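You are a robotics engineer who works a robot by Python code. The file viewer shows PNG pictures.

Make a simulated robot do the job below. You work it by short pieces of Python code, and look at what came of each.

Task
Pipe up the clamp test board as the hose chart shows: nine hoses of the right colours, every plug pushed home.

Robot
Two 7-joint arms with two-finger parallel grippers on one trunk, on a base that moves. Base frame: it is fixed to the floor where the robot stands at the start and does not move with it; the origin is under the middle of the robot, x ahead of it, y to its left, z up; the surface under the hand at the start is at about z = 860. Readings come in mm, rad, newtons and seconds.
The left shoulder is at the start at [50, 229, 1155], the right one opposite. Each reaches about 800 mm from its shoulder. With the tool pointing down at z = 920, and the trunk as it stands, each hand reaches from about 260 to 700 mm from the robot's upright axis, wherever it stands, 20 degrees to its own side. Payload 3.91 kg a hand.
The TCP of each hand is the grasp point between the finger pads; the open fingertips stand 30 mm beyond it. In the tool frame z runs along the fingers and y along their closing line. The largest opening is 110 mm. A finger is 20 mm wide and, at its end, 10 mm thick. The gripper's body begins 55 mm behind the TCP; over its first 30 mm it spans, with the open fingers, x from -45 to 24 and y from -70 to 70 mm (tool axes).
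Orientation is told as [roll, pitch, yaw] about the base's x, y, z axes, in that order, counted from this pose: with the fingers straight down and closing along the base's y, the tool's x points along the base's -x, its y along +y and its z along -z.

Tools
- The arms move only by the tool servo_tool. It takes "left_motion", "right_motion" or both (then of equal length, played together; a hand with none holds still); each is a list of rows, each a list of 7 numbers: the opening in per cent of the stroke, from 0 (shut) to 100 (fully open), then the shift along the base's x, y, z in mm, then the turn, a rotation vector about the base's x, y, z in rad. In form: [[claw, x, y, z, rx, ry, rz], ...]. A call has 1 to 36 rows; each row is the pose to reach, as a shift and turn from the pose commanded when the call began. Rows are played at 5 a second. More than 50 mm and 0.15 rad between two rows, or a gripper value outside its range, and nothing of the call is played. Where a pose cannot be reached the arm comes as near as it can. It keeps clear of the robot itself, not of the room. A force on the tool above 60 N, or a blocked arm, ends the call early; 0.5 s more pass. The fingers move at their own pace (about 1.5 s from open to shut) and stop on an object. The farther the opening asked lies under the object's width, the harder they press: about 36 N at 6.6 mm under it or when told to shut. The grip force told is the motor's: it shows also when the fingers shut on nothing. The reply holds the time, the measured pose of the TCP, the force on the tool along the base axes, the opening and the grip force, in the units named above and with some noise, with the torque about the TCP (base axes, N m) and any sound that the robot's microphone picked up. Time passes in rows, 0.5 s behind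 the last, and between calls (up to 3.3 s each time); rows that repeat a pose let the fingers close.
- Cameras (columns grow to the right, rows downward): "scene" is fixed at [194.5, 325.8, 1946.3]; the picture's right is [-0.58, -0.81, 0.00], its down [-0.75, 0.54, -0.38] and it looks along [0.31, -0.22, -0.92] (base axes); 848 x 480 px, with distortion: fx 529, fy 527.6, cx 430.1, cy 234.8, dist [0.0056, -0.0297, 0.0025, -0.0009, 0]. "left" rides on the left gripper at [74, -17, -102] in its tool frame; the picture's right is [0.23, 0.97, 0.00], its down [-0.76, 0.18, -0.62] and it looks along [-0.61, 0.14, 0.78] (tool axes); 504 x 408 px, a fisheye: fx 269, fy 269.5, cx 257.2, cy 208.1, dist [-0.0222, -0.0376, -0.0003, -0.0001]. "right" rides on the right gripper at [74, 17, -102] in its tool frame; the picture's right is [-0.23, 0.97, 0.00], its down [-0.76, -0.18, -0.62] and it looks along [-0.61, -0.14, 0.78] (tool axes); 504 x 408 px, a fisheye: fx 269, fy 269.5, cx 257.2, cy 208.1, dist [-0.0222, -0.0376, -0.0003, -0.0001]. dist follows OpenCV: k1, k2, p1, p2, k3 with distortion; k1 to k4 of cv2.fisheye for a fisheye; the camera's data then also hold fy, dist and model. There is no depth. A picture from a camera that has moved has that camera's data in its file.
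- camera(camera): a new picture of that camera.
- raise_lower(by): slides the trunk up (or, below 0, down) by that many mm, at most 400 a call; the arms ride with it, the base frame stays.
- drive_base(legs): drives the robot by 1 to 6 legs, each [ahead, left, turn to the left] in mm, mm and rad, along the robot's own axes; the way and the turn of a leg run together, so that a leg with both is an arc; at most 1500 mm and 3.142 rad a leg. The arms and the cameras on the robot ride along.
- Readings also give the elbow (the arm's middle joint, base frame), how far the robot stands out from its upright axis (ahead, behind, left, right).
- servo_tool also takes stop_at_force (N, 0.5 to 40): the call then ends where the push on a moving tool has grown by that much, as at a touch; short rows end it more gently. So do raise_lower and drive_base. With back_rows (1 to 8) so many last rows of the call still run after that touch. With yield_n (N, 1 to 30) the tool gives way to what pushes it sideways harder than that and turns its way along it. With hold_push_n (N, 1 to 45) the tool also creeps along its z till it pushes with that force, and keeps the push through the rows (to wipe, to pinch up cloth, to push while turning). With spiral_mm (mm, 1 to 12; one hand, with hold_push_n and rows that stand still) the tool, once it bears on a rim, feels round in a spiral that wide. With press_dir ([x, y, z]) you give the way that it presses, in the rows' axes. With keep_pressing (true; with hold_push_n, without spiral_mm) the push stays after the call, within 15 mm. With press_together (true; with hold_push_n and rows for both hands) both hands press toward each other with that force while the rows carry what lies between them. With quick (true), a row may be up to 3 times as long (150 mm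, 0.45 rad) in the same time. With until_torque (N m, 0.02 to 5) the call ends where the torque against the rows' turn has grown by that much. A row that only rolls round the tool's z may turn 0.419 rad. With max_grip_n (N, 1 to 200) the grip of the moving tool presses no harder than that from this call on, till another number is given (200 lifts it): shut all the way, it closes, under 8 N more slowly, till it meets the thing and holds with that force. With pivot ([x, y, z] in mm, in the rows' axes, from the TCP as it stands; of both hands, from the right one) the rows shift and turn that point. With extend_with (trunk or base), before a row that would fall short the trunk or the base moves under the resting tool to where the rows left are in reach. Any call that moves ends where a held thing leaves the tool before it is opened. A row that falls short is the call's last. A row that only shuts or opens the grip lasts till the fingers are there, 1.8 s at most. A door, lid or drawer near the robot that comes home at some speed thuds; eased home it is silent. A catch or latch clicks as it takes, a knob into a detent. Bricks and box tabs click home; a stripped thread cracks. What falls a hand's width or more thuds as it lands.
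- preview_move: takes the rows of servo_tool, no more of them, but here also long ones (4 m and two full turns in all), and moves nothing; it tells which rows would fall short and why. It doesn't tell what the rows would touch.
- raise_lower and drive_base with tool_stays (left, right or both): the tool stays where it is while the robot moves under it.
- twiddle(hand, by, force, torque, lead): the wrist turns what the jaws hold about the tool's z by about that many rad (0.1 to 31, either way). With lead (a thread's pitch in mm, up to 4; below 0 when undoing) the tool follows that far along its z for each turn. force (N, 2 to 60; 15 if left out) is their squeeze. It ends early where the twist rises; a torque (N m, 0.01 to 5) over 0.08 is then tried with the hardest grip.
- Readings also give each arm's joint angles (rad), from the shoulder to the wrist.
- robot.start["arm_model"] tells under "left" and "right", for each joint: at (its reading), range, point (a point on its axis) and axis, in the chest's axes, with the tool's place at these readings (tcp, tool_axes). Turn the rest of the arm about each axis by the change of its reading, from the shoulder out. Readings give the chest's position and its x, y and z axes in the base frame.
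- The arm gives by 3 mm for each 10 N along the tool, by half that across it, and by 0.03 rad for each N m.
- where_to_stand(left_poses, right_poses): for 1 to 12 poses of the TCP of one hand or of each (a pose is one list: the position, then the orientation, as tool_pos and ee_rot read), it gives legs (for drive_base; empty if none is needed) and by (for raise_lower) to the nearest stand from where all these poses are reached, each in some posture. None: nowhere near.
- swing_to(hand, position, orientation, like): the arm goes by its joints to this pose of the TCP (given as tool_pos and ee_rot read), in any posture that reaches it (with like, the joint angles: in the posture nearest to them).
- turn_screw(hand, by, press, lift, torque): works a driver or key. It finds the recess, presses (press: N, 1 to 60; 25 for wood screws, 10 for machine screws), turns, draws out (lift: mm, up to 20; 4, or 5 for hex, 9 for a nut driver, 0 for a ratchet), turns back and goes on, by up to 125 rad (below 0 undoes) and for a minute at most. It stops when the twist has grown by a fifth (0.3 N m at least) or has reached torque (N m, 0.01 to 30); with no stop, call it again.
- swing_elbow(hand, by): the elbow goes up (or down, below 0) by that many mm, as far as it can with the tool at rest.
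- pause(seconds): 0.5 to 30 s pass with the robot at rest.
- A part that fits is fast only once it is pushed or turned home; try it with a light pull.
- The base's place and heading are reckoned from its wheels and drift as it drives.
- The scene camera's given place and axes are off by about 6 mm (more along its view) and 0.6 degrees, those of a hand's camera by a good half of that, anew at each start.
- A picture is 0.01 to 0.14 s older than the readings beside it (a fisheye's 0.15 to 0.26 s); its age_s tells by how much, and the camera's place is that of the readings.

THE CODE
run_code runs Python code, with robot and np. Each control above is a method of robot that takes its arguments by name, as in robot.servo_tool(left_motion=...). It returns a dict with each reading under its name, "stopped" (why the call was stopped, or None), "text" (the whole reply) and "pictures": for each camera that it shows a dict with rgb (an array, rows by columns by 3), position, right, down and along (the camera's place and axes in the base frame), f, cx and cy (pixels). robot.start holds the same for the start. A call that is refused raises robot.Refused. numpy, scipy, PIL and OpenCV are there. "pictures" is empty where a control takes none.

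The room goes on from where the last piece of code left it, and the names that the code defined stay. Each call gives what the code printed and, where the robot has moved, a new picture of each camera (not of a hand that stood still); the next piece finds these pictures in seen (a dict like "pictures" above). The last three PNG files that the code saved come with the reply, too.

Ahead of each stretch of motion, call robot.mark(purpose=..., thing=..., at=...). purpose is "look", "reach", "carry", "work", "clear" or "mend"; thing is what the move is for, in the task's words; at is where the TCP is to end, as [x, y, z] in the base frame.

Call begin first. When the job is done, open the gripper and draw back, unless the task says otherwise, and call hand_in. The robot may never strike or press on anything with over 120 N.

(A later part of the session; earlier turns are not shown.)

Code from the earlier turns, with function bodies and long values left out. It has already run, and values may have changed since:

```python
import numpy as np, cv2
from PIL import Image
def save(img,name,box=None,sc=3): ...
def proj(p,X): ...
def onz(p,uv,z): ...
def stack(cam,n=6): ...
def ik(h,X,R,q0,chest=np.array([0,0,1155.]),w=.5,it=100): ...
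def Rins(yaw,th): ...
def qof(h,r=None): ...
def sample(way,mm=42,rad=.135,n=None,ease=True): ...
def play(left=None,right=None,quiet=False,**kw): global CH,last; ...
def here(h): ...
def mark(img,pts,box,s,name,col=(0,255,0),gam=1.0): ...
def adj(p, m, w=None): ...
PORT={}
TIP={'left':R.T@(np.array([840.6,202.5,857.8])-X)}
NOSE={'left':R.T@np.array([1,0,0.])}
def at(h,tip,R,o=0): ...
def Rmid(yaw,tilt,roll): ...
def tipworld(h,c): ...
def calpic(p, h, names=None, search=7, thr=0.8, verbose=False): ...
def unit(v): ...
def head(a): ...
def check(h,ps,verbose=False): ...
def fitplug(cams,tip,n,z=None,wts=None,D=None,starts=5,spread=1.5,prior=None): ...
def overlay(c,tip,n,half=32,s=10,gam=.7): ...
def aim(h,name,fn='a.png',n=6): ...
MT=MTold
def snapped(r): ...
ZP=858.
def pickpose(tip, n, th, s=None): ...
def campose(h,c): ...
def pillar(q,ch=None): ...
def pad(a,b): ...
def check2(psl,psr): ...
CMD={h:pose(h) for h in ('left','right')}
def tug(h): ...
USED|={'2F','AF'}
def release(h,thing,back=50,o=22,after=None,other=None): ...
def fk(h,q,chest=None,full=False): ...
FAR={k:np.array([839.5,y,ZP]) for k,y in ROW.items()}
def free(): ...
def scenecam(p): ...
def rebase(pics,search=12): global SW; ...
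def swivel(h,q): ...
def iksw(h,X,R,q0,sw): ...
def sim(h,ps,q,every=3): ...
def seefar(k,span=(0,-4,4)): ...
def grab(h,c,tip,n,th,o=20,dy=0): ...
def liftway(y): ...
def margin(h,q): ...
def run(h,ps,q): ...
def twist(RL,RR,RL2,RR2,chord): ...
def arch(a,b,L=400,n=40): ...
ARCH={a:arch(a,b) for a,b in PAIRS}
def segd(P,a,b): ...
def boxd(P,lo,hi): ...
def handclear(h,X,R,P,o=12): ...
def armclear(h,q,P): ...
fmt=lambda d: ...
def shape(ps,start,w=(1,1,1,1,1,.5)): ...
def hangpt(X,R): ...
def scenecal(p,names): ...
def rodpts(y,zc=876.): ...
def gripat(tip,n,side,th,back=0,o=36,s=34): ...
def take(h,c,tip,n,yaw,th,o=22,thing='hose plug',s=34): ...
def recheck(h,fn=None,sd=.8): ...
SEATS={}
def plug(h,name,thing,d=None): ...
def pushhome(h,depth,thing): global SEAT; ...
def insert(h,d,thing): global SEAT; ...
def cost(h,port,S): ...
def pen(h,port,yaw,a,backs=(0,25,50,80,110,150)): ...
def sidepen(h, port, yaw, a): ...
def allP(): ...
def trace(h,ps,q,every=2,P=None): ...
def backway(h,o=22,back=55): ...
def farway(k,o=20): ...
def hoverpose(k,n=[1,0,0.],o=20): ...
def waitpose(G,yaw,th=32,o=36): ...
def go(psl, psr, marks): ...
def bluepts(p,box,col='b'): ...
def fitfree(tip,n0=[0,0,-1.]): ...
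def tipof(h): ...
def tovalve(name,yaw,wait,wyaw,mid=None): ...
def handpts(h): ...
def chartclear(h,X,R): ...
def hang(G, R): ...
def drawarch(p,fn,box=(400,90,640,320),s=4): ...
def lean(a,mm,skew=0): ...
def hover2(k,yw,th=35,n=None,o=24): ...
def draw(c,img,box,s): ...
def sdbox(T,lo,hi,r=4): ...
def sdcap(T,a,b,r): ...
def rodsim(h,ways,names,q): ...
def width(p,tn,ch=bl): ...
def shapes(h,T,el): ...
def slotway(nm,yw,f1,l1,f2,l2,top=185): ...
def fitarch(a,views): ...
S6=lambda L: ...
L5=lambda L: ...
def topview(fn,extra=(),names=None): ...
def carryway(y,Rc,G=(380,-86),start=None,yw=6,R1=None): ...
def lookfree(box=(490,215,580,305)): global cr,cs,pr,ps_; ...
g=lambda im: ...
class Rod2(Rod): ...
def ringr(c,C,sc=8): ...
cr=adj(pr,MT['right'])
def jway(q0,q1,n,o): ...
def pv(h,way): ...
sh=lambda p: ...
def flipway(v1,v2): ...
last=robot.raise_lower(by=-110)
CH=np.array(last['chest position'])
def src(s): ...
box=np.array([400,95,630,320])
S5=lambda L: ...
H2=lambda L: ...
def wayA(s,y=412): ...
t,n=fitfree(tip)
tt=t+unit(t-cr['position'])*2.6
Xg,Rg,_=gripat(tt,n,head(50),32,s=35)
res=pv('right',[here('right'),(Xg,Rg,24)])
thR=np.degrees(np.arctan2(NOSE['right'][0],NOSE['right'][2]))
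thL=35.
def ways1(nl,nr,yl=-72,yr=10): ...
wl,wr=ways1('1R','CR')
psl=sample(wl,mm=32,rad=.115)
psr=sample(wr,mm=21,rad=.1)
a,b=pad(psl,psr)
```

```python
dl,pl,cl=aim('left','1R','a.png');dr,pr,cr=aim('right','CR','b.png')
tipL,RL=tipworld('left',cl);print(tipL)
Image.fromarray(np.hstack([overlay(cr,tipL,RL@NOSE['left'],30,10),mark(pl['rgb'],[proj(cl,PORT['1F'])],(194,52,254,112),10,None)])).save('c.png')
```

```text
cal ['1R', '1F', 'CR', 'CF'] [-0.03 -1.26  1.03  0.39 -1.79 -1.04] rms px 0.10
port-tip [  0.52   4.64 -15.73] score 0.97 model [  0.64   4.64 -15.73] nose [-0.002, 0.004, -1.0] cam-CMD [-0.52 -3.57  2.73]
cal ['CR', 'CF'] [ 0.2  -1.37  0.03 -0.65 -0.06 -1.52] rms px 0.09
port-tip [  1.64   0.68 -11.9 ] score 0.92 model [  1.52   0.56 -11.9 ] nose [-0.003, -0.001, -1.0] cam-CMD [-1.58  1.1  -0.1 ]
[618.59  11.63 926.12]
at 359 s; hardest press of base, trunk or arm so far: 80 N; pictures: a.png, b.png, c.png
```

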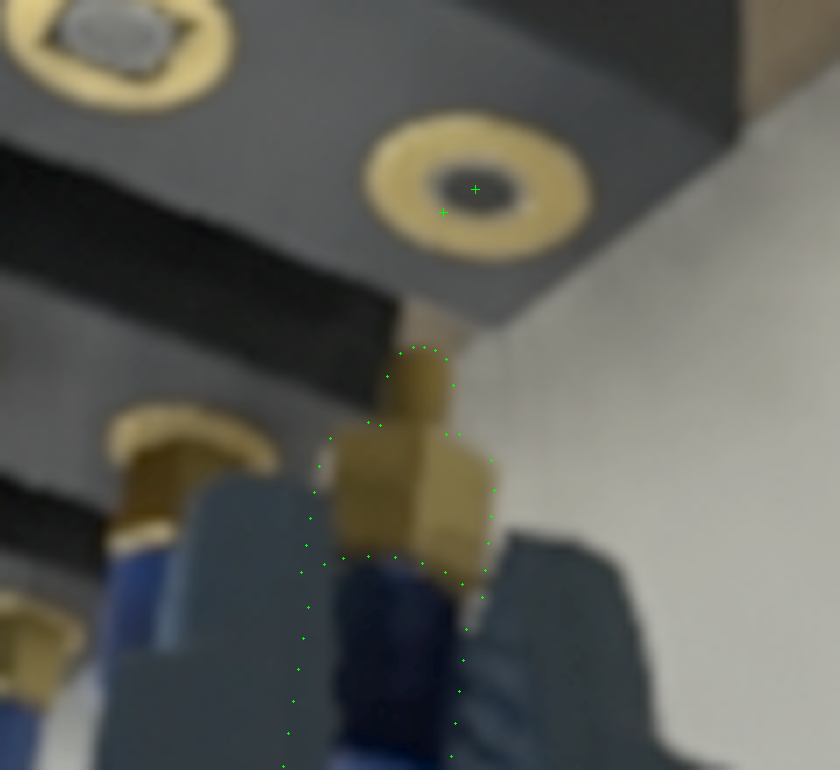

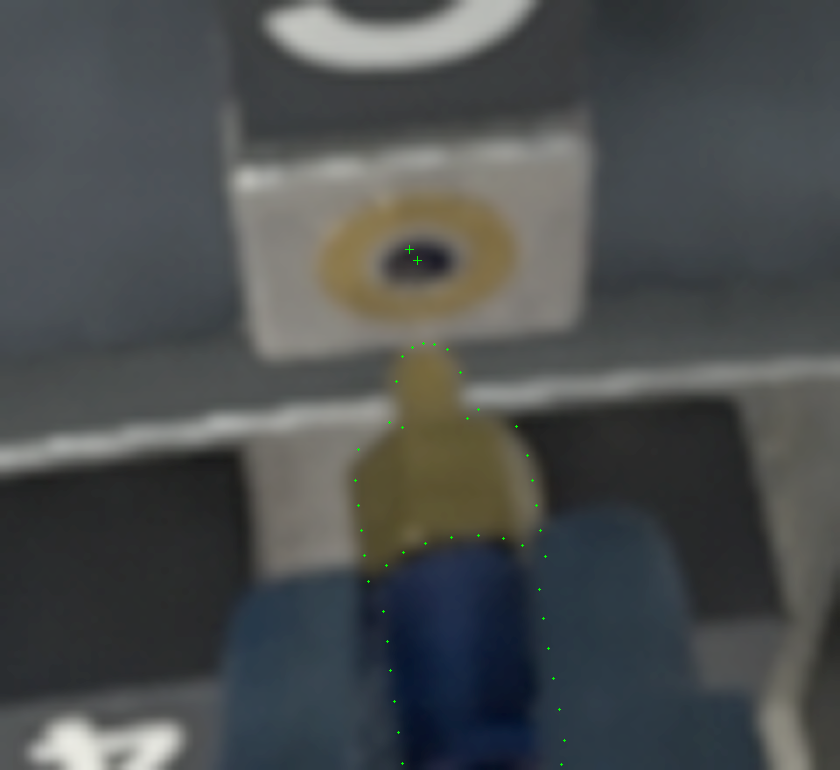

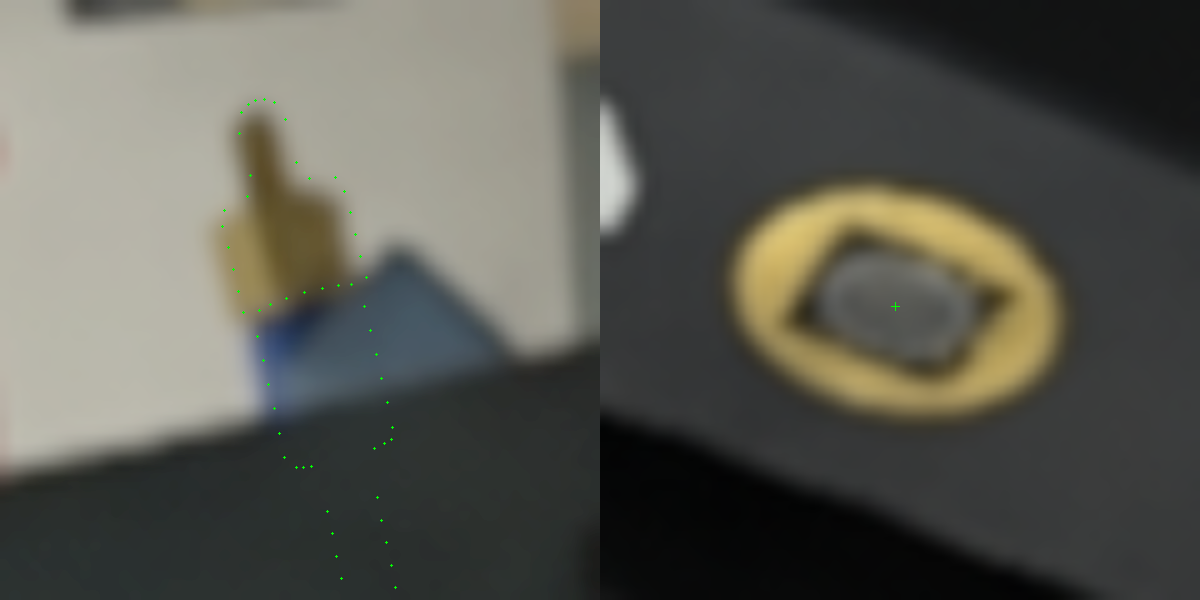

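```python
th9='blue hose (V1 rear to clamp C rear)'
okl=plug('left','1R',th9,dl)
print('left',okl)
if okl:
    okr=plug('right','CR',th9);print('right',okr)
```

```text
depth 1.6 [-3.9 -0.9  7.5] None
CHECK
left False
at 361 s; hardest press of base, trunk or arm so far: 80 N; pictures: scene, left
```

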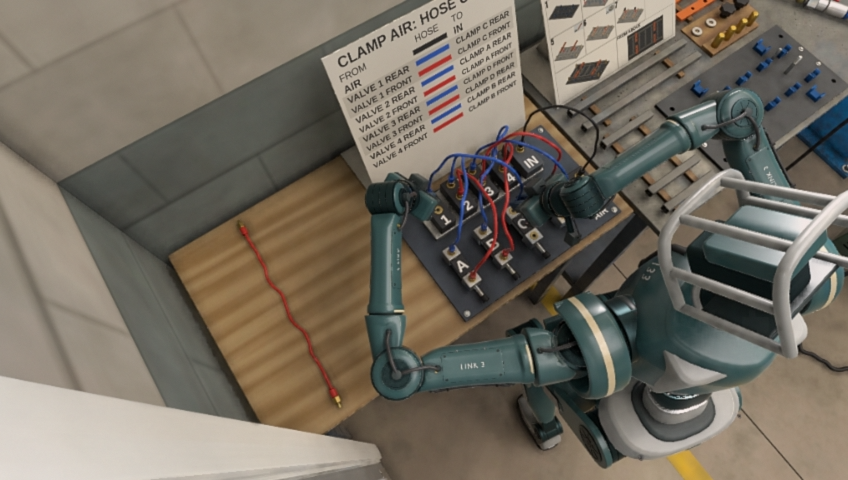

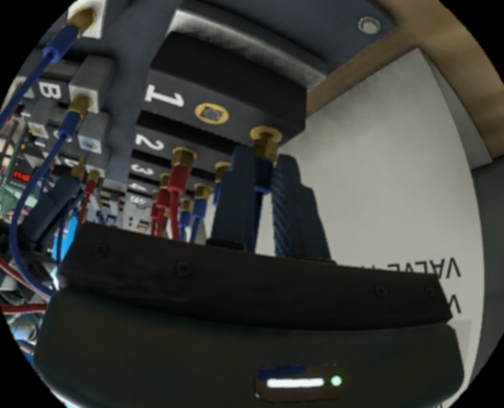

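```python
print(last['left_tool_pos'],CMD['left'][0],last['left_ft_force'],last['left_ft_torque'])
dl,pl,cl=aim('left','1R','a.png')
tipL,RL=tipworld('left',cl);print(tipL)
pr=stack('right',5);cr,_=calpic(pr,'right',verbose=True)
Image.fromarray(np.hstack([overlay(cr,tipL,RL@NOSE['left'],30,10),mark(pl['rgb'],[[np.nan,np.nan]],(236,110,296,170),10,None,gam=.7)])).save('c.png')
```

```text
[611.9, 37.7, 956.0] [614.21  38.3  949.22] [-3.9, -0.9, 7.5] [-0.1, 0.19, -0.08]
cal ['1F'] [ 0.51 -0.21  0.45 -0.44 -0.32  0.33] rms px 0.03
port-tip [ 0.32 -1.4   4.15] score 0.80 model [ 0.44 -1.9   4.15] nose [-0.007, -0.004, -1.0] cam-CMD [-1.18 -2.35  6.53]
[618.8   18.17 906.24]
cal ['CR', 'CF'] [-0.08 -2.07 -0.25 -0.77  0.34 -1.56] rms px 0.09
at 361 s; hardest press of base, trunk or arm so far: 80 N; pictures: a.png, c.png
```

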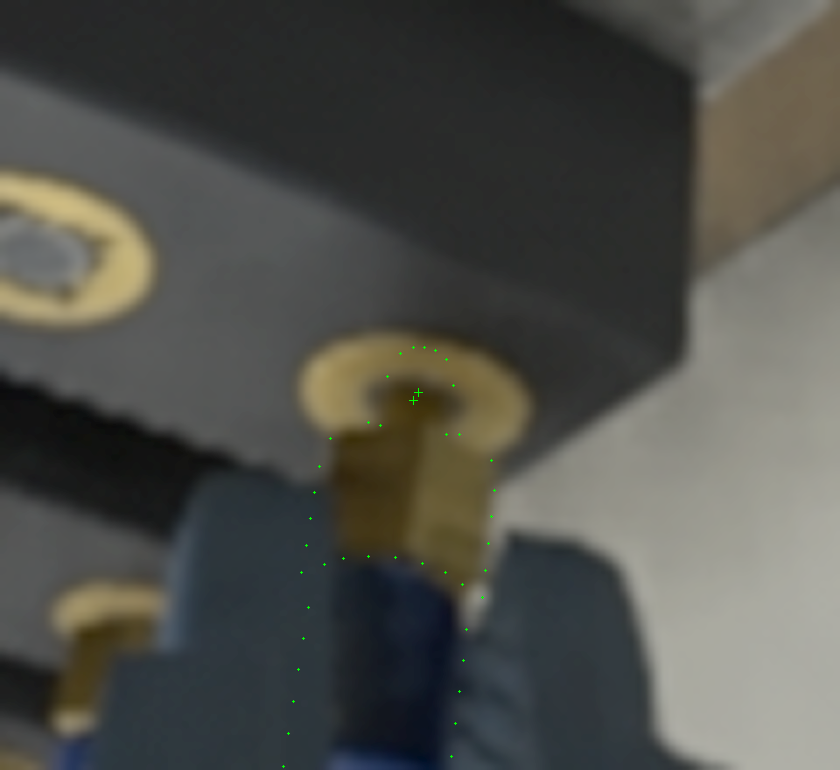

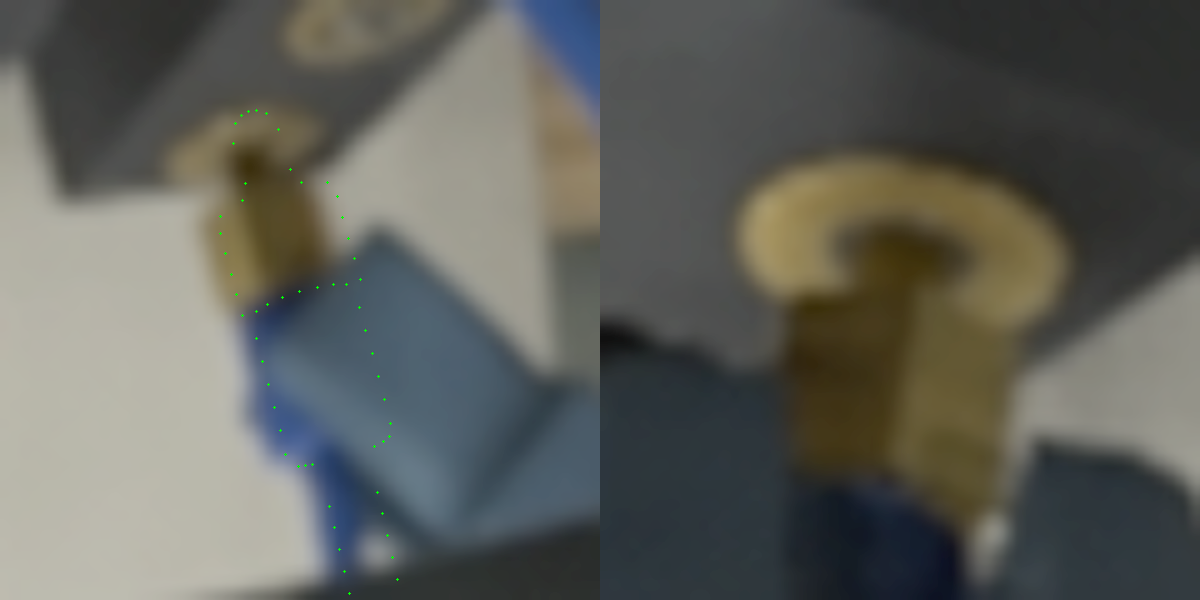

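```python
def pushhome(h,depth,thing,dxy=(0,0)):
    global SEAT
    A,R,_=here(h);A=A+[dxy[0],dxy[1],0];z0=last[h+'_tool_pos'][2]
    robot.mark(purpose='work',thing=thing,at=list(map(float,A-[0,0,12.5-depth])))
    r=play(**{h:[(A-[0,0,z-depth],R,0) for z in (8.5,12,16,20,23.5,23.5)]})
    dz=z0-r[h+'_tool_pos'][2];print('went %.1f'%dz,'snap',snapped(r))
    f=np.array(r[h+'_ft_force']);SEAT=(np.r_[A[:2]+f[:2]*.15,r[h+'_tool_pos'][2]-1.],R);SEATS[h]=SEAT;return snapped(r)
ok=pushhome('left',6,th9,(-1.2,-.3))
if ok and tug('left'):
    USED.add('1R');print(last['left_tool_pos'],CMD['left'][0],SEAT[0])
    okr=plug('right','CR',th9);print('right',okr)
```

```text
t 362.0 stopped: None
left [610.7  37.7 948.6] F [-2.5, 1.7, 25.0] T [-0.44, 0.02, -0.05] w 11.8 g 35.5 q [ 1.49  1.44 -1.28  1.77 -1.16  1.26  2.47] el [ 326.  296. 1039.]
  >> left joints allow a turn about the tool's z of: [5.411, -0.524]
  >> heard: snap
  >> hardest press of base, trunk or arm so far: 80 N
  >> stops so far: 1
went 7.4 snap True
t 363.1 stopped: None
left [613.3  36.4 949.9] F [0.1, -0.6, -10.9] T [0.1, 0.05, 0.02] w 11.8 g 35.7 q [ 1.51  1.41 -1.27  1.76 -1.18  1.31  2.5 ] el [ 331.  292. 1038.]
  >> left joints allow a turn about the tool's z of: [5.411, -0.524]
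  >> hardest press of base, trunk or arm so far: 80 N
  >> stops so far: 1
pull -10.9 N
[613.3, 36.4, 949.9] [612.63  38.25 951.6 ] [612.63  38.25 947.6 ]
cal ['CR', 'CF'] [-0.06 -1.17  0.5  -0.58 -0.51 -1.5 ] rms px 0.11
port-tip [  0.58   0.81 -12.34] score 0.91 model [  0.58   0.56 -12.34] nose [-0.004, -0.002, -1.0] cam-CMD [-0.35  0.97 -0.16]
depth 4.2 [-1.1  2.2  4.3] None
t 365.8 stopped: None
right [ 479.1 -122.   935.7] F [-4.4, -3.6, 24.9] T [-0.07, -0.03, -0.02] w 11.8 g 35.9 q [ 2.04 -0.16 -1.73  1.72 -1.71  1.21 -1.62] el [ 341. -429. 1171.]
  >> right joints allow a turn about the tool's z of: [5.061, -1.396]
  >> heard: snap
  >> hardest press of base, trunk or arm so far: 80 N
  >> stops so far: 1
depth 12.5 snap True
t 366.7 stopped: None
right [ 479.3 -123.2  934.9] F [0.4, 2.8, -9.3] T [0.11, 0.07, 0.02] w 11.8 g 36.2 q [ 2.04 -0.16 -1.73  1.71 -1.69  1.21 -1.64] el [ 345. -430. 1172.]
  >> right joints allow a turn about the tool's z of: [5.061, -1.222]
  >> hardest press of base, trunk or arm so far: 80 N
  >> stops so far: 1
pull -9.3 N
right True
at 367 s; hardest press of base, trunk or arm so far: 80 N; pictures: scene, right, left, b.png
```

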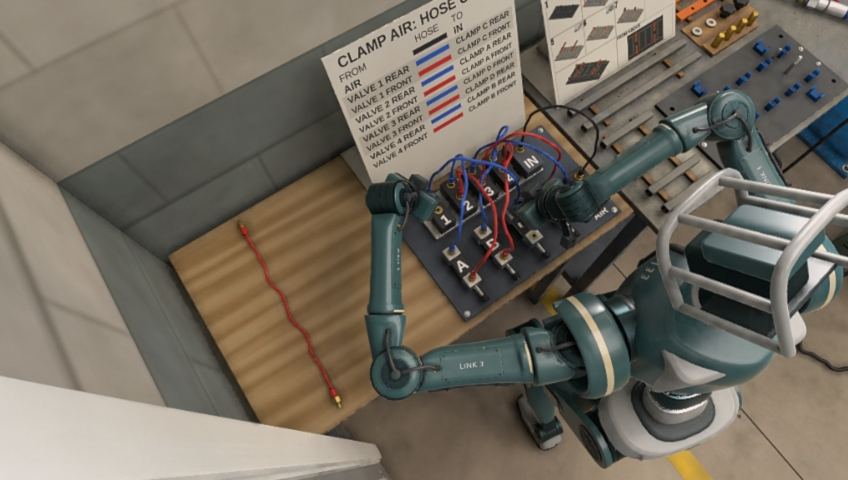

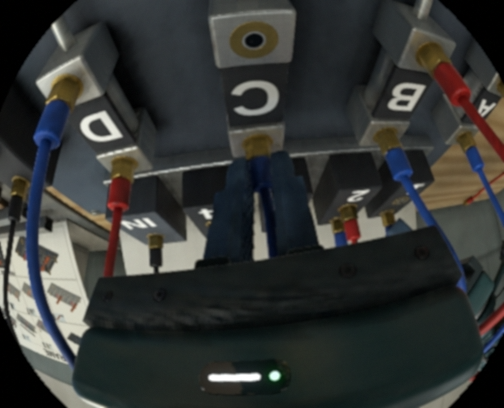

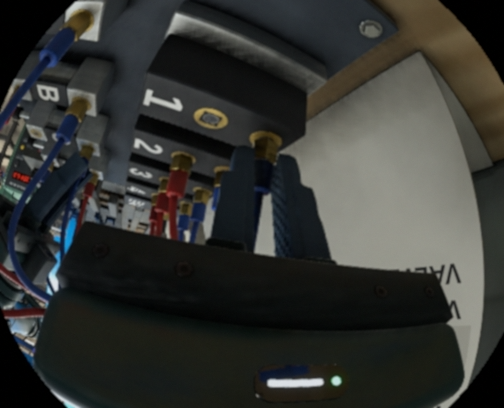

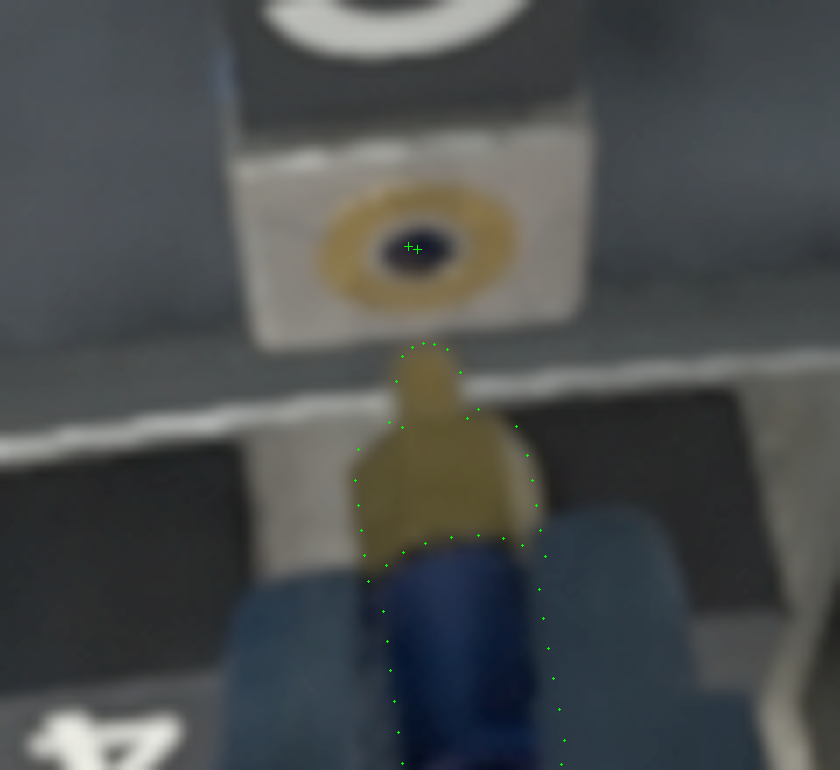

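```python
psD=stack('scene',4);csD=scenecam(psD)
print(FAR[8],N8,onz(csD,[(240.5,221.5),(339,406)],856.))
hv,pk=hover2(8,4,35,unit(N8),o=28)
bl=backway('left',22,50)
wl=[bl[0],bl[1],(np.array([600,165,1030.]),Rmid(-52,42,-48),26),(np.array([665,290,1015.]),Rmid(-22,50,-115),28),(hv[0]+[-30,-22,35],Rmid(0,54,-168),28),hv]
seat,Rr=SEATS['right'];G0=np.array([372,-81,860.]);wp=waitpose(G0,52,o=40)
wr=[(seat+[0,0,1],Rr,22),(seat-head(10)*28+[0,0,15],Rr,22),(np.array([400,-130,958.]),Rins(24,32),28),(np.array([355,-132,953.]),Rins(44,32),38),wp]
psl=[wl[0]]*2+sample(wl,mm=46,rad=.14);psr=[wr[0]]*2+sample(wr,mm=22,rad=.1)
print(len(psl),len(psr))
q=qof('left')
for i,(X,R,o) in enumerate(psl):
    q,e=ik('left',X,R,q,CH);pts=fk('left',q,CH,True)[2];P=X+handpts('left')@R.T
    print(i,X.round(),q,'el',pts[3].round(),'pil %.0f'%pillar(q),'chart %.0f'%chartclear('left',X,R),'arch %.0f'%min(armclear('left',q,allP()).values()),'low %.0f'%P[:,2].min())
trace('right',psr,qof('right'),2)
check2(psl,psr)
```

```text
[843.58 388.64 858.  ] [ 1.   -0.05  0.  ] [[839.89 380.11 856.  ]
 [371.19 411.74 856.  ]]
22 12
0 [613.  38. 949.] [ 1.5   1.42 -1.28  1.77 -1.17  1.3   2.49] el [ 329.  295. 1038.] pil 153 chart 49 arch -0 low 918
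1 [613.  38. 949.] [ 1.5   1.42 -1.28  1.77 -1.17  1.3   2.49] el [ 329.  295. 1038.] pil 153 chart 49 arch -0 low 918
2 [607.  51. 972.] [ 1.54  1.44 -1.25  1.75 -1.15  1.37  2.49] el [ 323.  297. 1041.] pil 150 chart 61 arch 12 low 941
3 [603.  77. 997.] [ 1.58  1.48 -1.21  1.73 -1.13  1.45  2.41] el [ 312.  302. 1044.] pil 145 chart 74 arch 38 low 966
4 [ 602.   99. 1011.] [ 1.6   1.53 -1.19  1.72 -1.14  1.46  2.26] el [ 299.  308. 1045.] pil 139 chart 78 arch 60 low 977
5 [ 601.  122. 1021.] [ 1.61  1.57 -1.17  1.71 -1.14  1.45  2.09] el [ 285.  313. 1045.] pil 134 chart 81 arch 78 low 986
6 [ 600.  144. 1028.] [ 1.62  1.62 -1.17  1.69 -1.14  1.43  1.92] el [ 270.  317. 1044.] pil 130 chart 83 arch 98 low 991
7 [ 600.  165. 1030.] [ 1.63  1.67 -1.18  1.68 -1.12  1.39  1.74] el [ 256.  321. 1043.] pil 126 chart 84 arch 119 low 992
8 [ 602.  185. 1030.] [ 1.63  1.69 -1.19  1.66 -1.16  1.39  1.6 ] el [ 248.  323. 1043.] pil 124 chart 82 arch 139 low 991
9 [ 609.  205. 1028.] [ 1.63  1.71 -1.19  1.64 -1.2   1.36  1.45] el [ 244.  324. 1043.] pil 123 chart 85 arch 161 low 990
10 [ 619.  225. 1026.] [ 1.63  1.71 -1.2   1.6  -1.24  1.33  1.29] el [ 243.  324. 1042.] pil 123 chart 91 arch 177 low 988
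11 [ 631.  245. 1024.] [ 1.63  1.72 -1.22  1.56 -1.27  1.27  1.14] el [ 242.  324. 1042.] pil 123 chart 110 arch 177 low 987
12 [ 645.  263. 1021.] [ 1.62  1.71 -1.24  1.52 -1.29  1.21  0.98] el [ 243.  324. 1042.] pil 123 chart 128 arch 177 low 983
13 [ 658.  281. 1017.] [ 1.62  1.71 -1.27  1.47 -1.29  1.13  0.81] el [ 245.  324. 1041.] pil 120 chart 124 arch 177 low 979
14 [ 671.  298. 1013.] [ 1.61  1.69 -1.28  1.42 -1.31  1.08  0.66] el [ 250.  323. 1042.] pil 118 chart 136 arch 176 low 975
15 [ 685.  313. 1006.] [ 1.6   1.66 -1.29  1.36 -1.36  1.05  0.53] el [ 260.  320. 1042.] pil 119 chart 146 arch 174 low 969
16 [700. 327. 997.] [ 1.59  1.63 -1.31  1.3  -1.41  1.    0.41] el [ 270.  318. 1042.] pil 122 chart 157 arch 172 low 961
17 [717. 341. 985.] [ 1.57  1.59 -1.33  1.24 -1.44  0.93  0.28] el [ 281.  314. 1041.] pil 125 chart 169 arch 169 low 950
18 [735. 356. 971.] [ 1.54  1.55 -1.36  1.16 -1.45  0.84  0.14] el [ 294.  310. 1040.] pil 129 chart 183 arch 166 low 938
19 [755. 371. 954.] [ 1.5   1.49 -1.38  1.07 -1.44  0.75 -0.02] el [ 309.  304. 1037.] pil 137 chart 199 arch 160 low 925
20 [777. 387. 929.] [ 1.44  1.4  -1.39  0.9  -1.38  0.67 -0.24] el [ 335.  291. 1031.] pil 152 chart 216 arch 150 low 903
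21 [785. 393. 919.] [ 1.42  1.36 -1.39  0.83 -1.35  0.64 -0.33] el [ 346.  285. 1027.] pil 161 chart 223 arch 145 low 893
  0 [ 479. -123.  937.] [ 2.05 -0.16 -1.73  1.72 -1.7   1.21 -1.63] e0 m0.24 dq0.01 el [ 343. -429. 1172.] fing -10
  2 [ 468. -125.  943.] [ 2.06 -0.14 -1.71  1.76 -1.69  1.22 -1.61] e0 m0.26 dq0.04 el [ 340. -433. 1178.] fing -3
  4 [ 427. -129.  955.] [ 2.1  -0.09 -1.65  1.91 -1.68  1.22 -1.6 ] e0 m0.31 dq0.09 el [ 333. -448. 1190.] body 9
  6 [ 391. -130.  958.] [ 2.1  -0.03 -1.61  2.05 -1.69  1.17 -1.7 ] e0 m0.38 dq0.06 el [ 330. -467. 1191.] body 27
  8 [ 367. -132.  955.] [ 2.07  0.03 -1.59  2.13 -1.7   1.11 -1.84] e0 m0.38 dq0.08 el [ 330. -485. 1184.] body 41
  10 [ 338. -132.  948.] [ 2.03  0.06 -1.57  2.22 -1.7   1.04 -1.97] e0 m0.30 dq0.06 el [ 332. -496. 1175.] body 60
  11 [ 332. -132.  945.] [ 2.03  0.07 -1.57  2.23 -1.71  1.03 -1.99] e0 m0.28 dq0.02 el [ 333. -497. 1173.] body 64
22 every row is in reach
at 367 s; hardest press of base, trunk or arm so far: 80 N; pictures: scene
```

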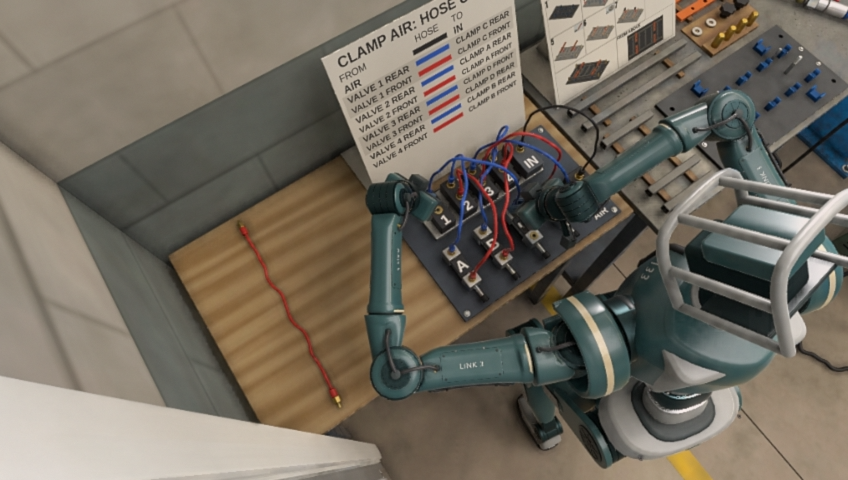

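```python
th8='red hose (V1 front to clamp C front)'
r=go(psl+[psl[-1]],psr,[(0,'clear',th9,'left'),(5,'reach',th8,'left')])
if not r['stopped']:
    pic=stack('left',5);c=adj(pic,MT['left'])
    t,n,sc=max((fitplug([c],FAR[8]+[dx,dy,0],unit(N8),z=ZP,starts=2) for dx in (0,-4,4) for dy in (0,-4,-8,4)),key=lambda a:a[2])
    print(t,n,sc);Image.fromarray(overlay(c,t,n,45,7)).save('b.png')
    psD=stack('scene',5);csD=scenecam(psD)
    Image.fromarray(mark(psD['rgb'],[[np.nan,np.nan]],box,5,None,gam=.8)).save('a.png')
```

```text
t 372.7 stopped: None
left [786.4 391.  919.6] F [0.0, -0.4, 0.2] T [0.01, 0.0, -0.01] w 26.9 g 0.0 q [ 1.35  1.35 -1.31  0.83 -1.37  0.63 -0.32] el [ 345.  282. 1030.]
right [ 332.  -131.6  944.3] F [0.1, 0.2, 0.2] T [0.02, -0.01, 0.03] w 40.0 g 0.1 q [ 2.02  0.06 -1.59  2.23 -1.73  1.02 -1.98] el [ 331. -492. 1174.]
  >> left joints allow a turn about the tool's z of: [2.618, -3.316]
  >> right joints allow a turn about the tool's z of: [0.0, -1.047]
  >> hardest press of base, trunk or arm so far: 80 N
  >> stops so far: 1
[844.68 389.95 858.  ] [ 1.   -0.05  0.  ] 56.56782791614532
at 373 s; hardest press of base, trunk or arm so far: 80 N; pictures: scene, right, left, b.png, a.png
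```

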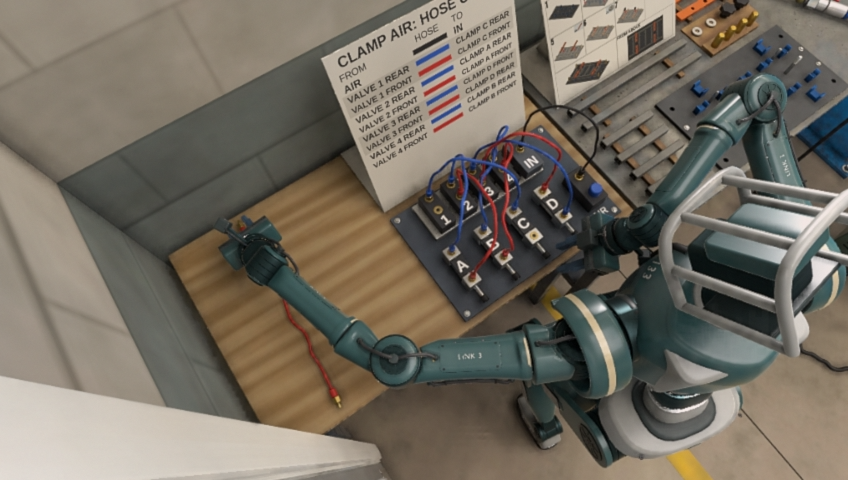

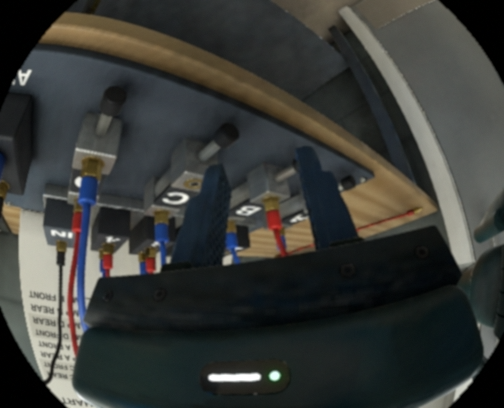

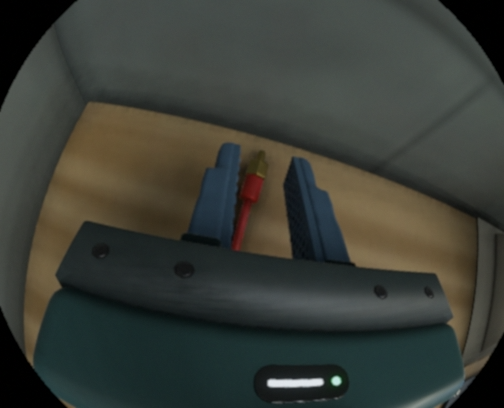

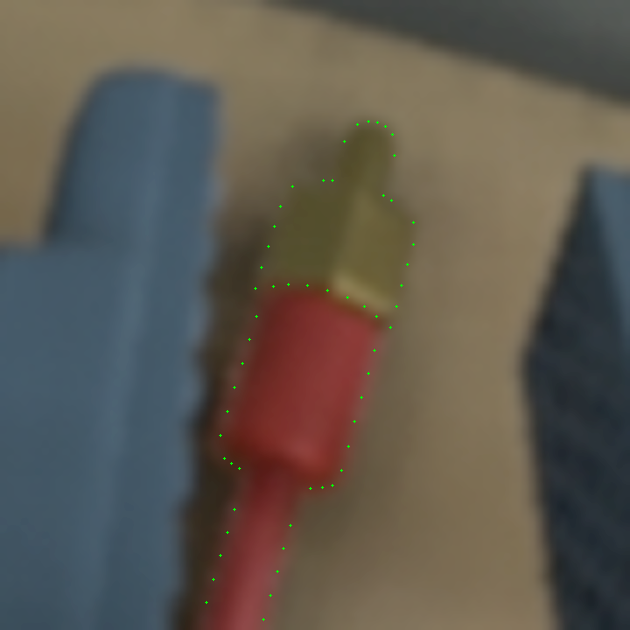

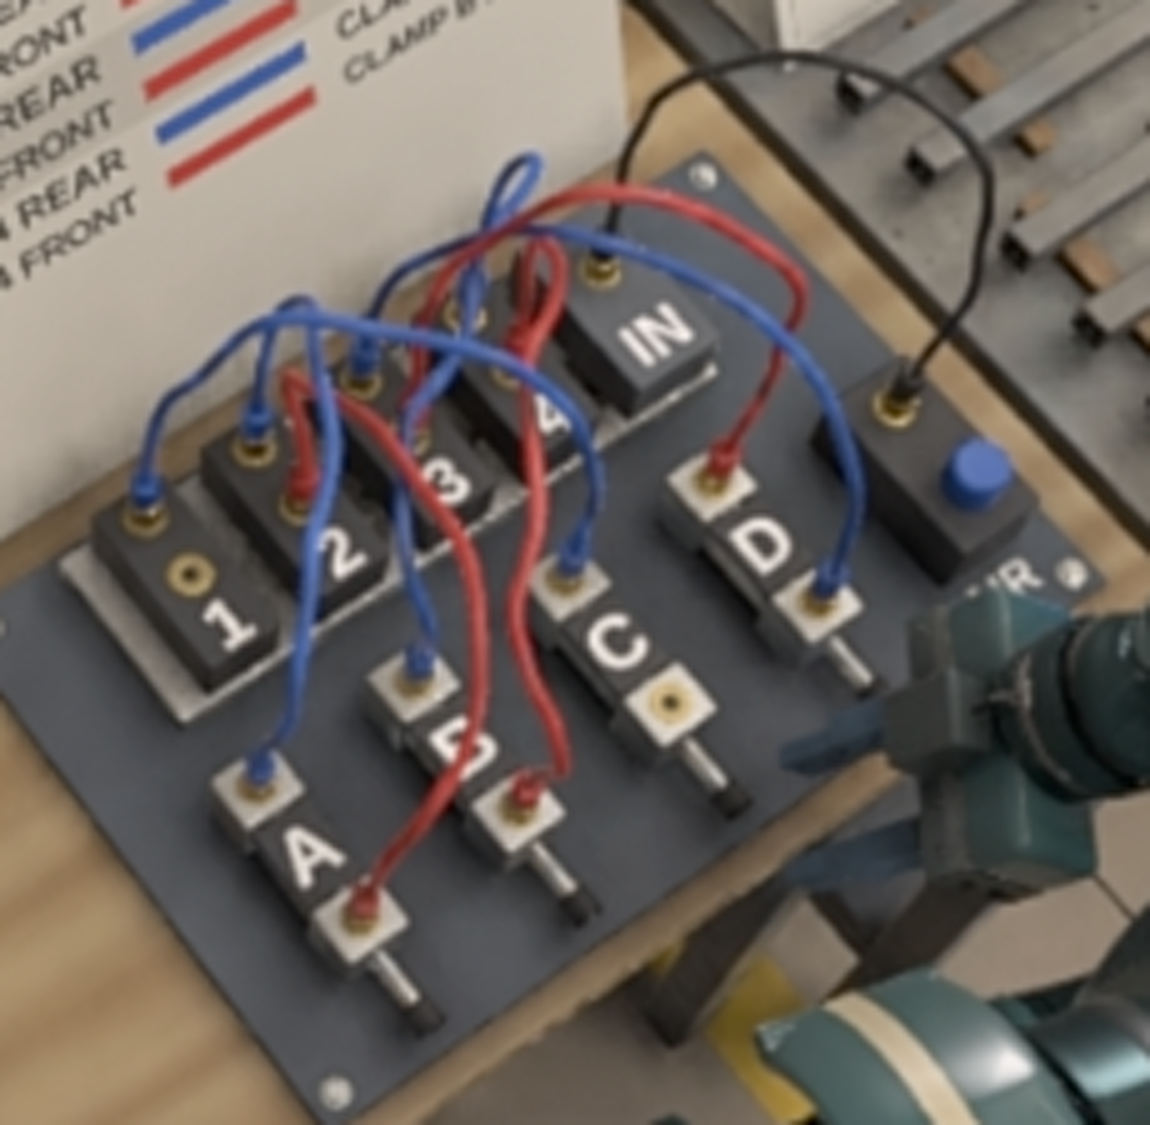

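```python
n2=head(4); tv=t-32*n+32*n2
robot.mark(purpose='reach',thing=th8,at=list(map(float,pickpose(tv,n2,35)[0])))
pic=grab('left',c,tv,n2,35,26)
print(TIP['left'],NOSE['left'])
ARCH['1R']=fitarch('1R',[(csD,S5([(152,440),(175,392),(240,335),(300,317),(380,330),(470,345),(550,385),(590,440),(598,490),(585,530)]),.6)])
```

```text
move [  9.63  -0.45 -44.06] turn [ 0.31  0.27 -0.41]
None [795.0, 392.6, 876.6] [0.3, 0.1, 0.6]
t 375.9 stopped: None
left [795.1 392.6 876.8] F [0.5, -0.2, 0.6] T [0.03, -0.04, 0.01] w 12.2 g 36.2 q [ 1.24  1.29 -1.29  0.73 -1.24  0.56 -0.45] el [ 360.  274. 1017.]
  >> left joints allow a turn about the tool's z of: [2.443, -3.491]
  >> hardest press of base, trunk or arm so far: 80 N
  >> stops so far: 1
corner z 851.8
in hand [12.97  0.62 51.89] angle 35.0 ny -0.006 shift [ 0.04  0.62 -0.05] score 27.1
[12.97 -0.1  51.89] [0.57 0.   0.82]
1R cost 1.1 [[619.0, 12.0, 978.0], [615.0, 3.0, 1017.0], [605.0, -13.0, 1052.0], [584.0, -36.0, 1076.0], [554.0, -61.0, 1079.0], [531.0, -91.0, 1066.0], [511.0, -110.0, 1038.0], [498.0, -122.0, 1002.0], [492.0, -125.0, 962.0]]
at 376 s; hardest press of base, trunk or arm so far: 80 N; pictures: scene, left, a.png
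```

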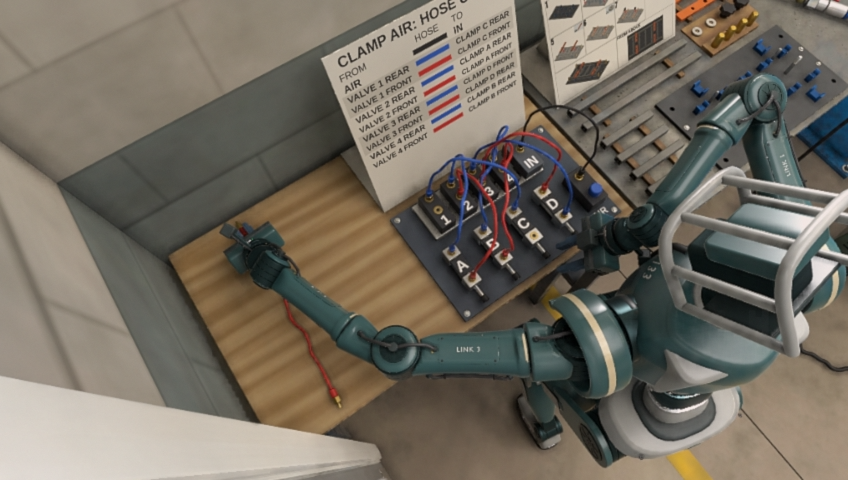

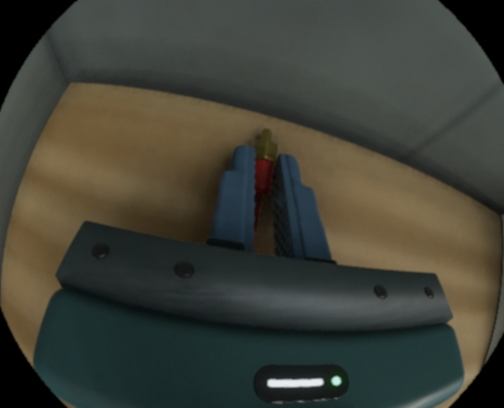

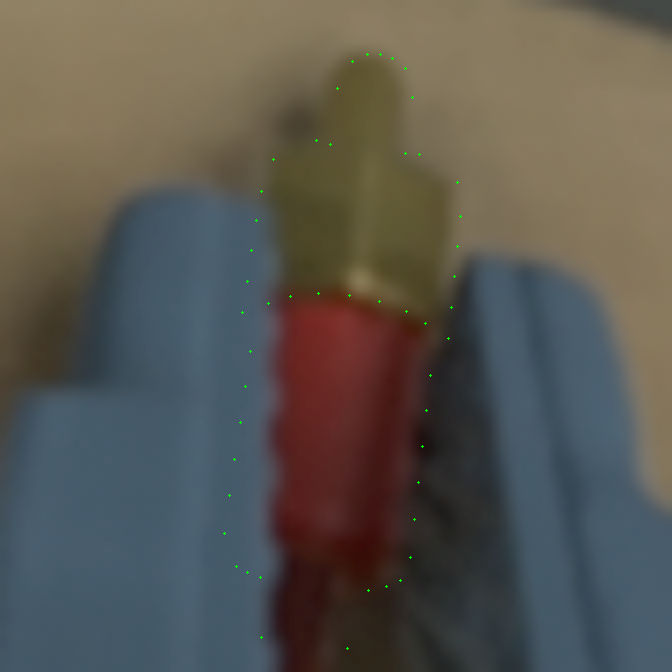

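```python
s=here('left');up=(s[0]+[-6,0,35],s[1],0)
wa=[s,up,at('left',[790,385,1010],Rmid(5,58,-160)),at('left',[715,372,1140],Rmid(2,64,-135)),at('left',[625,350,1212],Rmid(-5,67,-110))]
wb=[wa[-1],hang([420,240,832],Rmid(-16,67,-94)),hang([375,185,845],Rmid(-25,65,-85)),hang([342,125,897],Rmid(-31,63,-80))]
ps=shape(sample(wa,mm=46,rad=.14,ease=False)+sample(wb,mm=32,rad=.14,ease=False),s);print(len(ps))
q=qof('left')
for i,(X,R,o) in enumerate(ps):
    q,e=ik('left',X,R,q,CH);pts=fk('left',q,CH,True)[2]
    if i>6: print(i,X.round(),q,'el',pts[3].round(),'wr',pts[5].round(),'pil %.0f'%pillar(q),'G',hangpt(X,R).round())
check('left',ps)
```

```text
23
7 [ 694.  367. 1104.] [ 1.6   1.63 -1.07  1.32 -1.67  1.01  0.58] el [ 267.  318. 1052.] wr [ 528.  360. 1196.] pil 118 G [616. 303. 684.]
8 [ 670.  362. 1138.] [ 1.65  1.66 -1.01  1.37 -1.67  1.11  0.7 ] el [ 258.  320. 1053.] wr [ 501.  359. 1226.] pil 115 G [594. 293. 718.]
9 [ 643.  356. 1169.] [ 1.7   1.68 -0.94  1.41 -1.66  1.2   0.83] el [ 250.  322. 1052.] wr [ 472.  358. 1252.] pil 112 G [569. 283. 751.]
10 [ 614.  350. 1193.] [ 1.74  1.7  -0.88  1.44 -1.63  1.29  0.94] el [ 243.  324. 1051.] wr [ 442.  359. 1274.] pil 108 G [541. 275. 777.]
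11 [ 585.  343. 1211.] [ 1.78  1.72 -0.82  1.47 -1.59  1.38  1.05] el [ 235.  325. 1049.] wr [ 413.  360. 1290.] pil 103 G [511. 266. 798.]
12 [ 556.  333. 1224.] [ 1.81  1.74 -0.77  1.51 -1.53  1.46  1.16] el [ 228.  326. 1047.] wr [ 385.  360. 1302.] pil 98 G [480. 256. 814.]
13 [ 531.  319. 1232.] [ 1.84  1.76 -0.73  1.54 -1.47  1.53  1.26] el [ 222.  327. 1045.] wr [ 361.  356. 1310.] pil 97 G [451. 244. 825.]
14 [ 509.  302. 1237.] [ 1.86  1.78 -0.7   1.59 -1.41  1.58  1.36] el [ 217.  328. 1043.] wr [ 342.  350. 1315.] pil 99 G [425. 230. 832.]
15 [ 491.  281. 1242.] [ 1.87  1.78 -0.67  1.63 -1.35  1.63  1.46] el [ 216.  328. 1042.] wr [ 328.  339. 1321.] pil 108 G [402. 212. 839.]
16 [ 476.  257. 1250.] [ 1.88  1.75 -0.63  1.67 -1.31  1.69  1.56] el [ 223.  327. 1045.] wr [ 317.  324. 1330.] pil 120 G [383. 192. 848.]
17 [ 464.  233. 1260.] [ 1.9   1.69 -0.57  1.69 -1.3   1.76  1.68] el [ 240.  324. 1051.] wr [ 310.  307. 1342.] pil 123 G [369. 171. 860.]
18 [ 456.  213. 1270.] [ 1.92  1.61 -0.52  1.7  -1.3   1.83  1.78] el [ 260.  320. 1058.] wr [ 305.  292. 1354.] pil 127 G [358. 154. 871.]
19 [ 450.  198. 1280.] [ 1.96  1.54 -0.5   1.71 -1.32  1.9   1.85] el [ 280.  314. 1066.] wr [ 302.  281. 1365.] pil 133 G [350. 141. 881.]
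20 [ 446.  187. 1288.] [ 2.    1.48 -0.49  1.7  -1.33  1.95  1.9 ] el [ 295.  308. 1075.] wr [ 300.  273. 1373.] pil 139 G [345. 132. 889.]
21 [ 444.  181. 1293.] [ 2.03  1.44 -0.48  1.69 -1.34  1.98  1.93] el [ 304.  303. 1081.] wr [ 299.  268. 1379.] pil 144 G [343. 127. 895.]
22 [ 444.  180. 1295.] [ 2.04  1.42 -0.48  1.69 -1.35  1.99  1.94] el [ 306.  302. 1083.] wr [ 299.  267. 1381.] pil 145 G [342. 125. 897.]
left 23 rows; err 0.0 pillar 97 elbow z min 1016 end q [ 2.04  1.42 -0.48  1.69 -1.35  1.99  1.94] el [ 306.  302. 1083.] | every row is in reach
at 376 s; hardest press of base, trunk or arm so far: 80 N; pictures: scene
```

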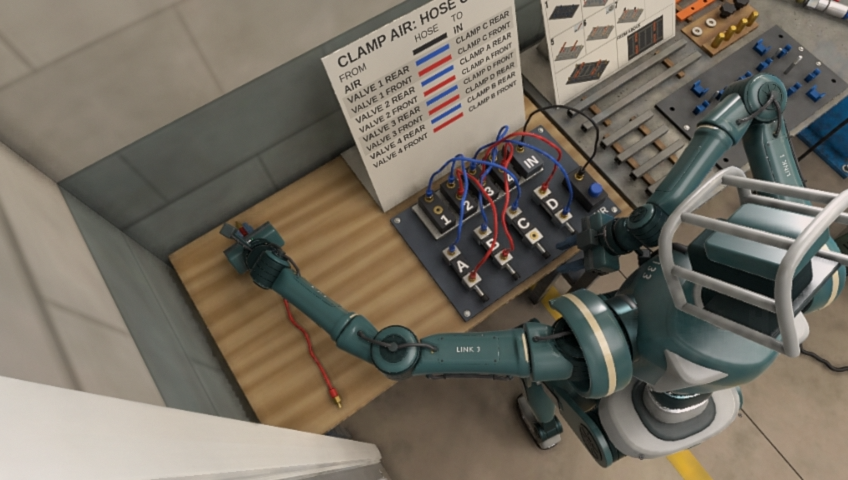

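```python
robot.mark(purpose='carry',thing=th8,at=list(map(float,ps[-1][0])))
r=play(left=ps)
fr=[robot.camera(camera='right')['pictures']['right'] for i in range(6)]
fs=[robot.camera(camera='scene')['pictures']['scene'] for i in range(8)]
save(np.vstack([np.hstack([f['rgb'][120:280,290:470] for f in fr[i:i+3]]) for i in (0,3)]),'a.png',None,2.5)
save(np.vstack([np.hstack([f['rgb'][230:350,420:540] for f in fs[i:i+4]]) for i in (0,4)]),'b.png',None,3)
```

```text
t 381.0 stopped: None
left [ 444.7  178.2 1297.9] F [-0.6, 0.0, -0.6] T [0.02, -0.05, 0.01] w 12.2 g 36.0 q [ 1.97  1.41 -0.41  1.7  -1.36  2.    1.95] el [ 310.  300. 1085.]
  >> left joints allow a turn about the tool's z of: [4.887, -1.047]
  >> hardest press of base, trunk or arm so far: 80 N
  >> stops so far: 1
at 384 s; hardest press of base, trunk or arm so far: 80 N; pictures: scene, left, a.png, b.png
```

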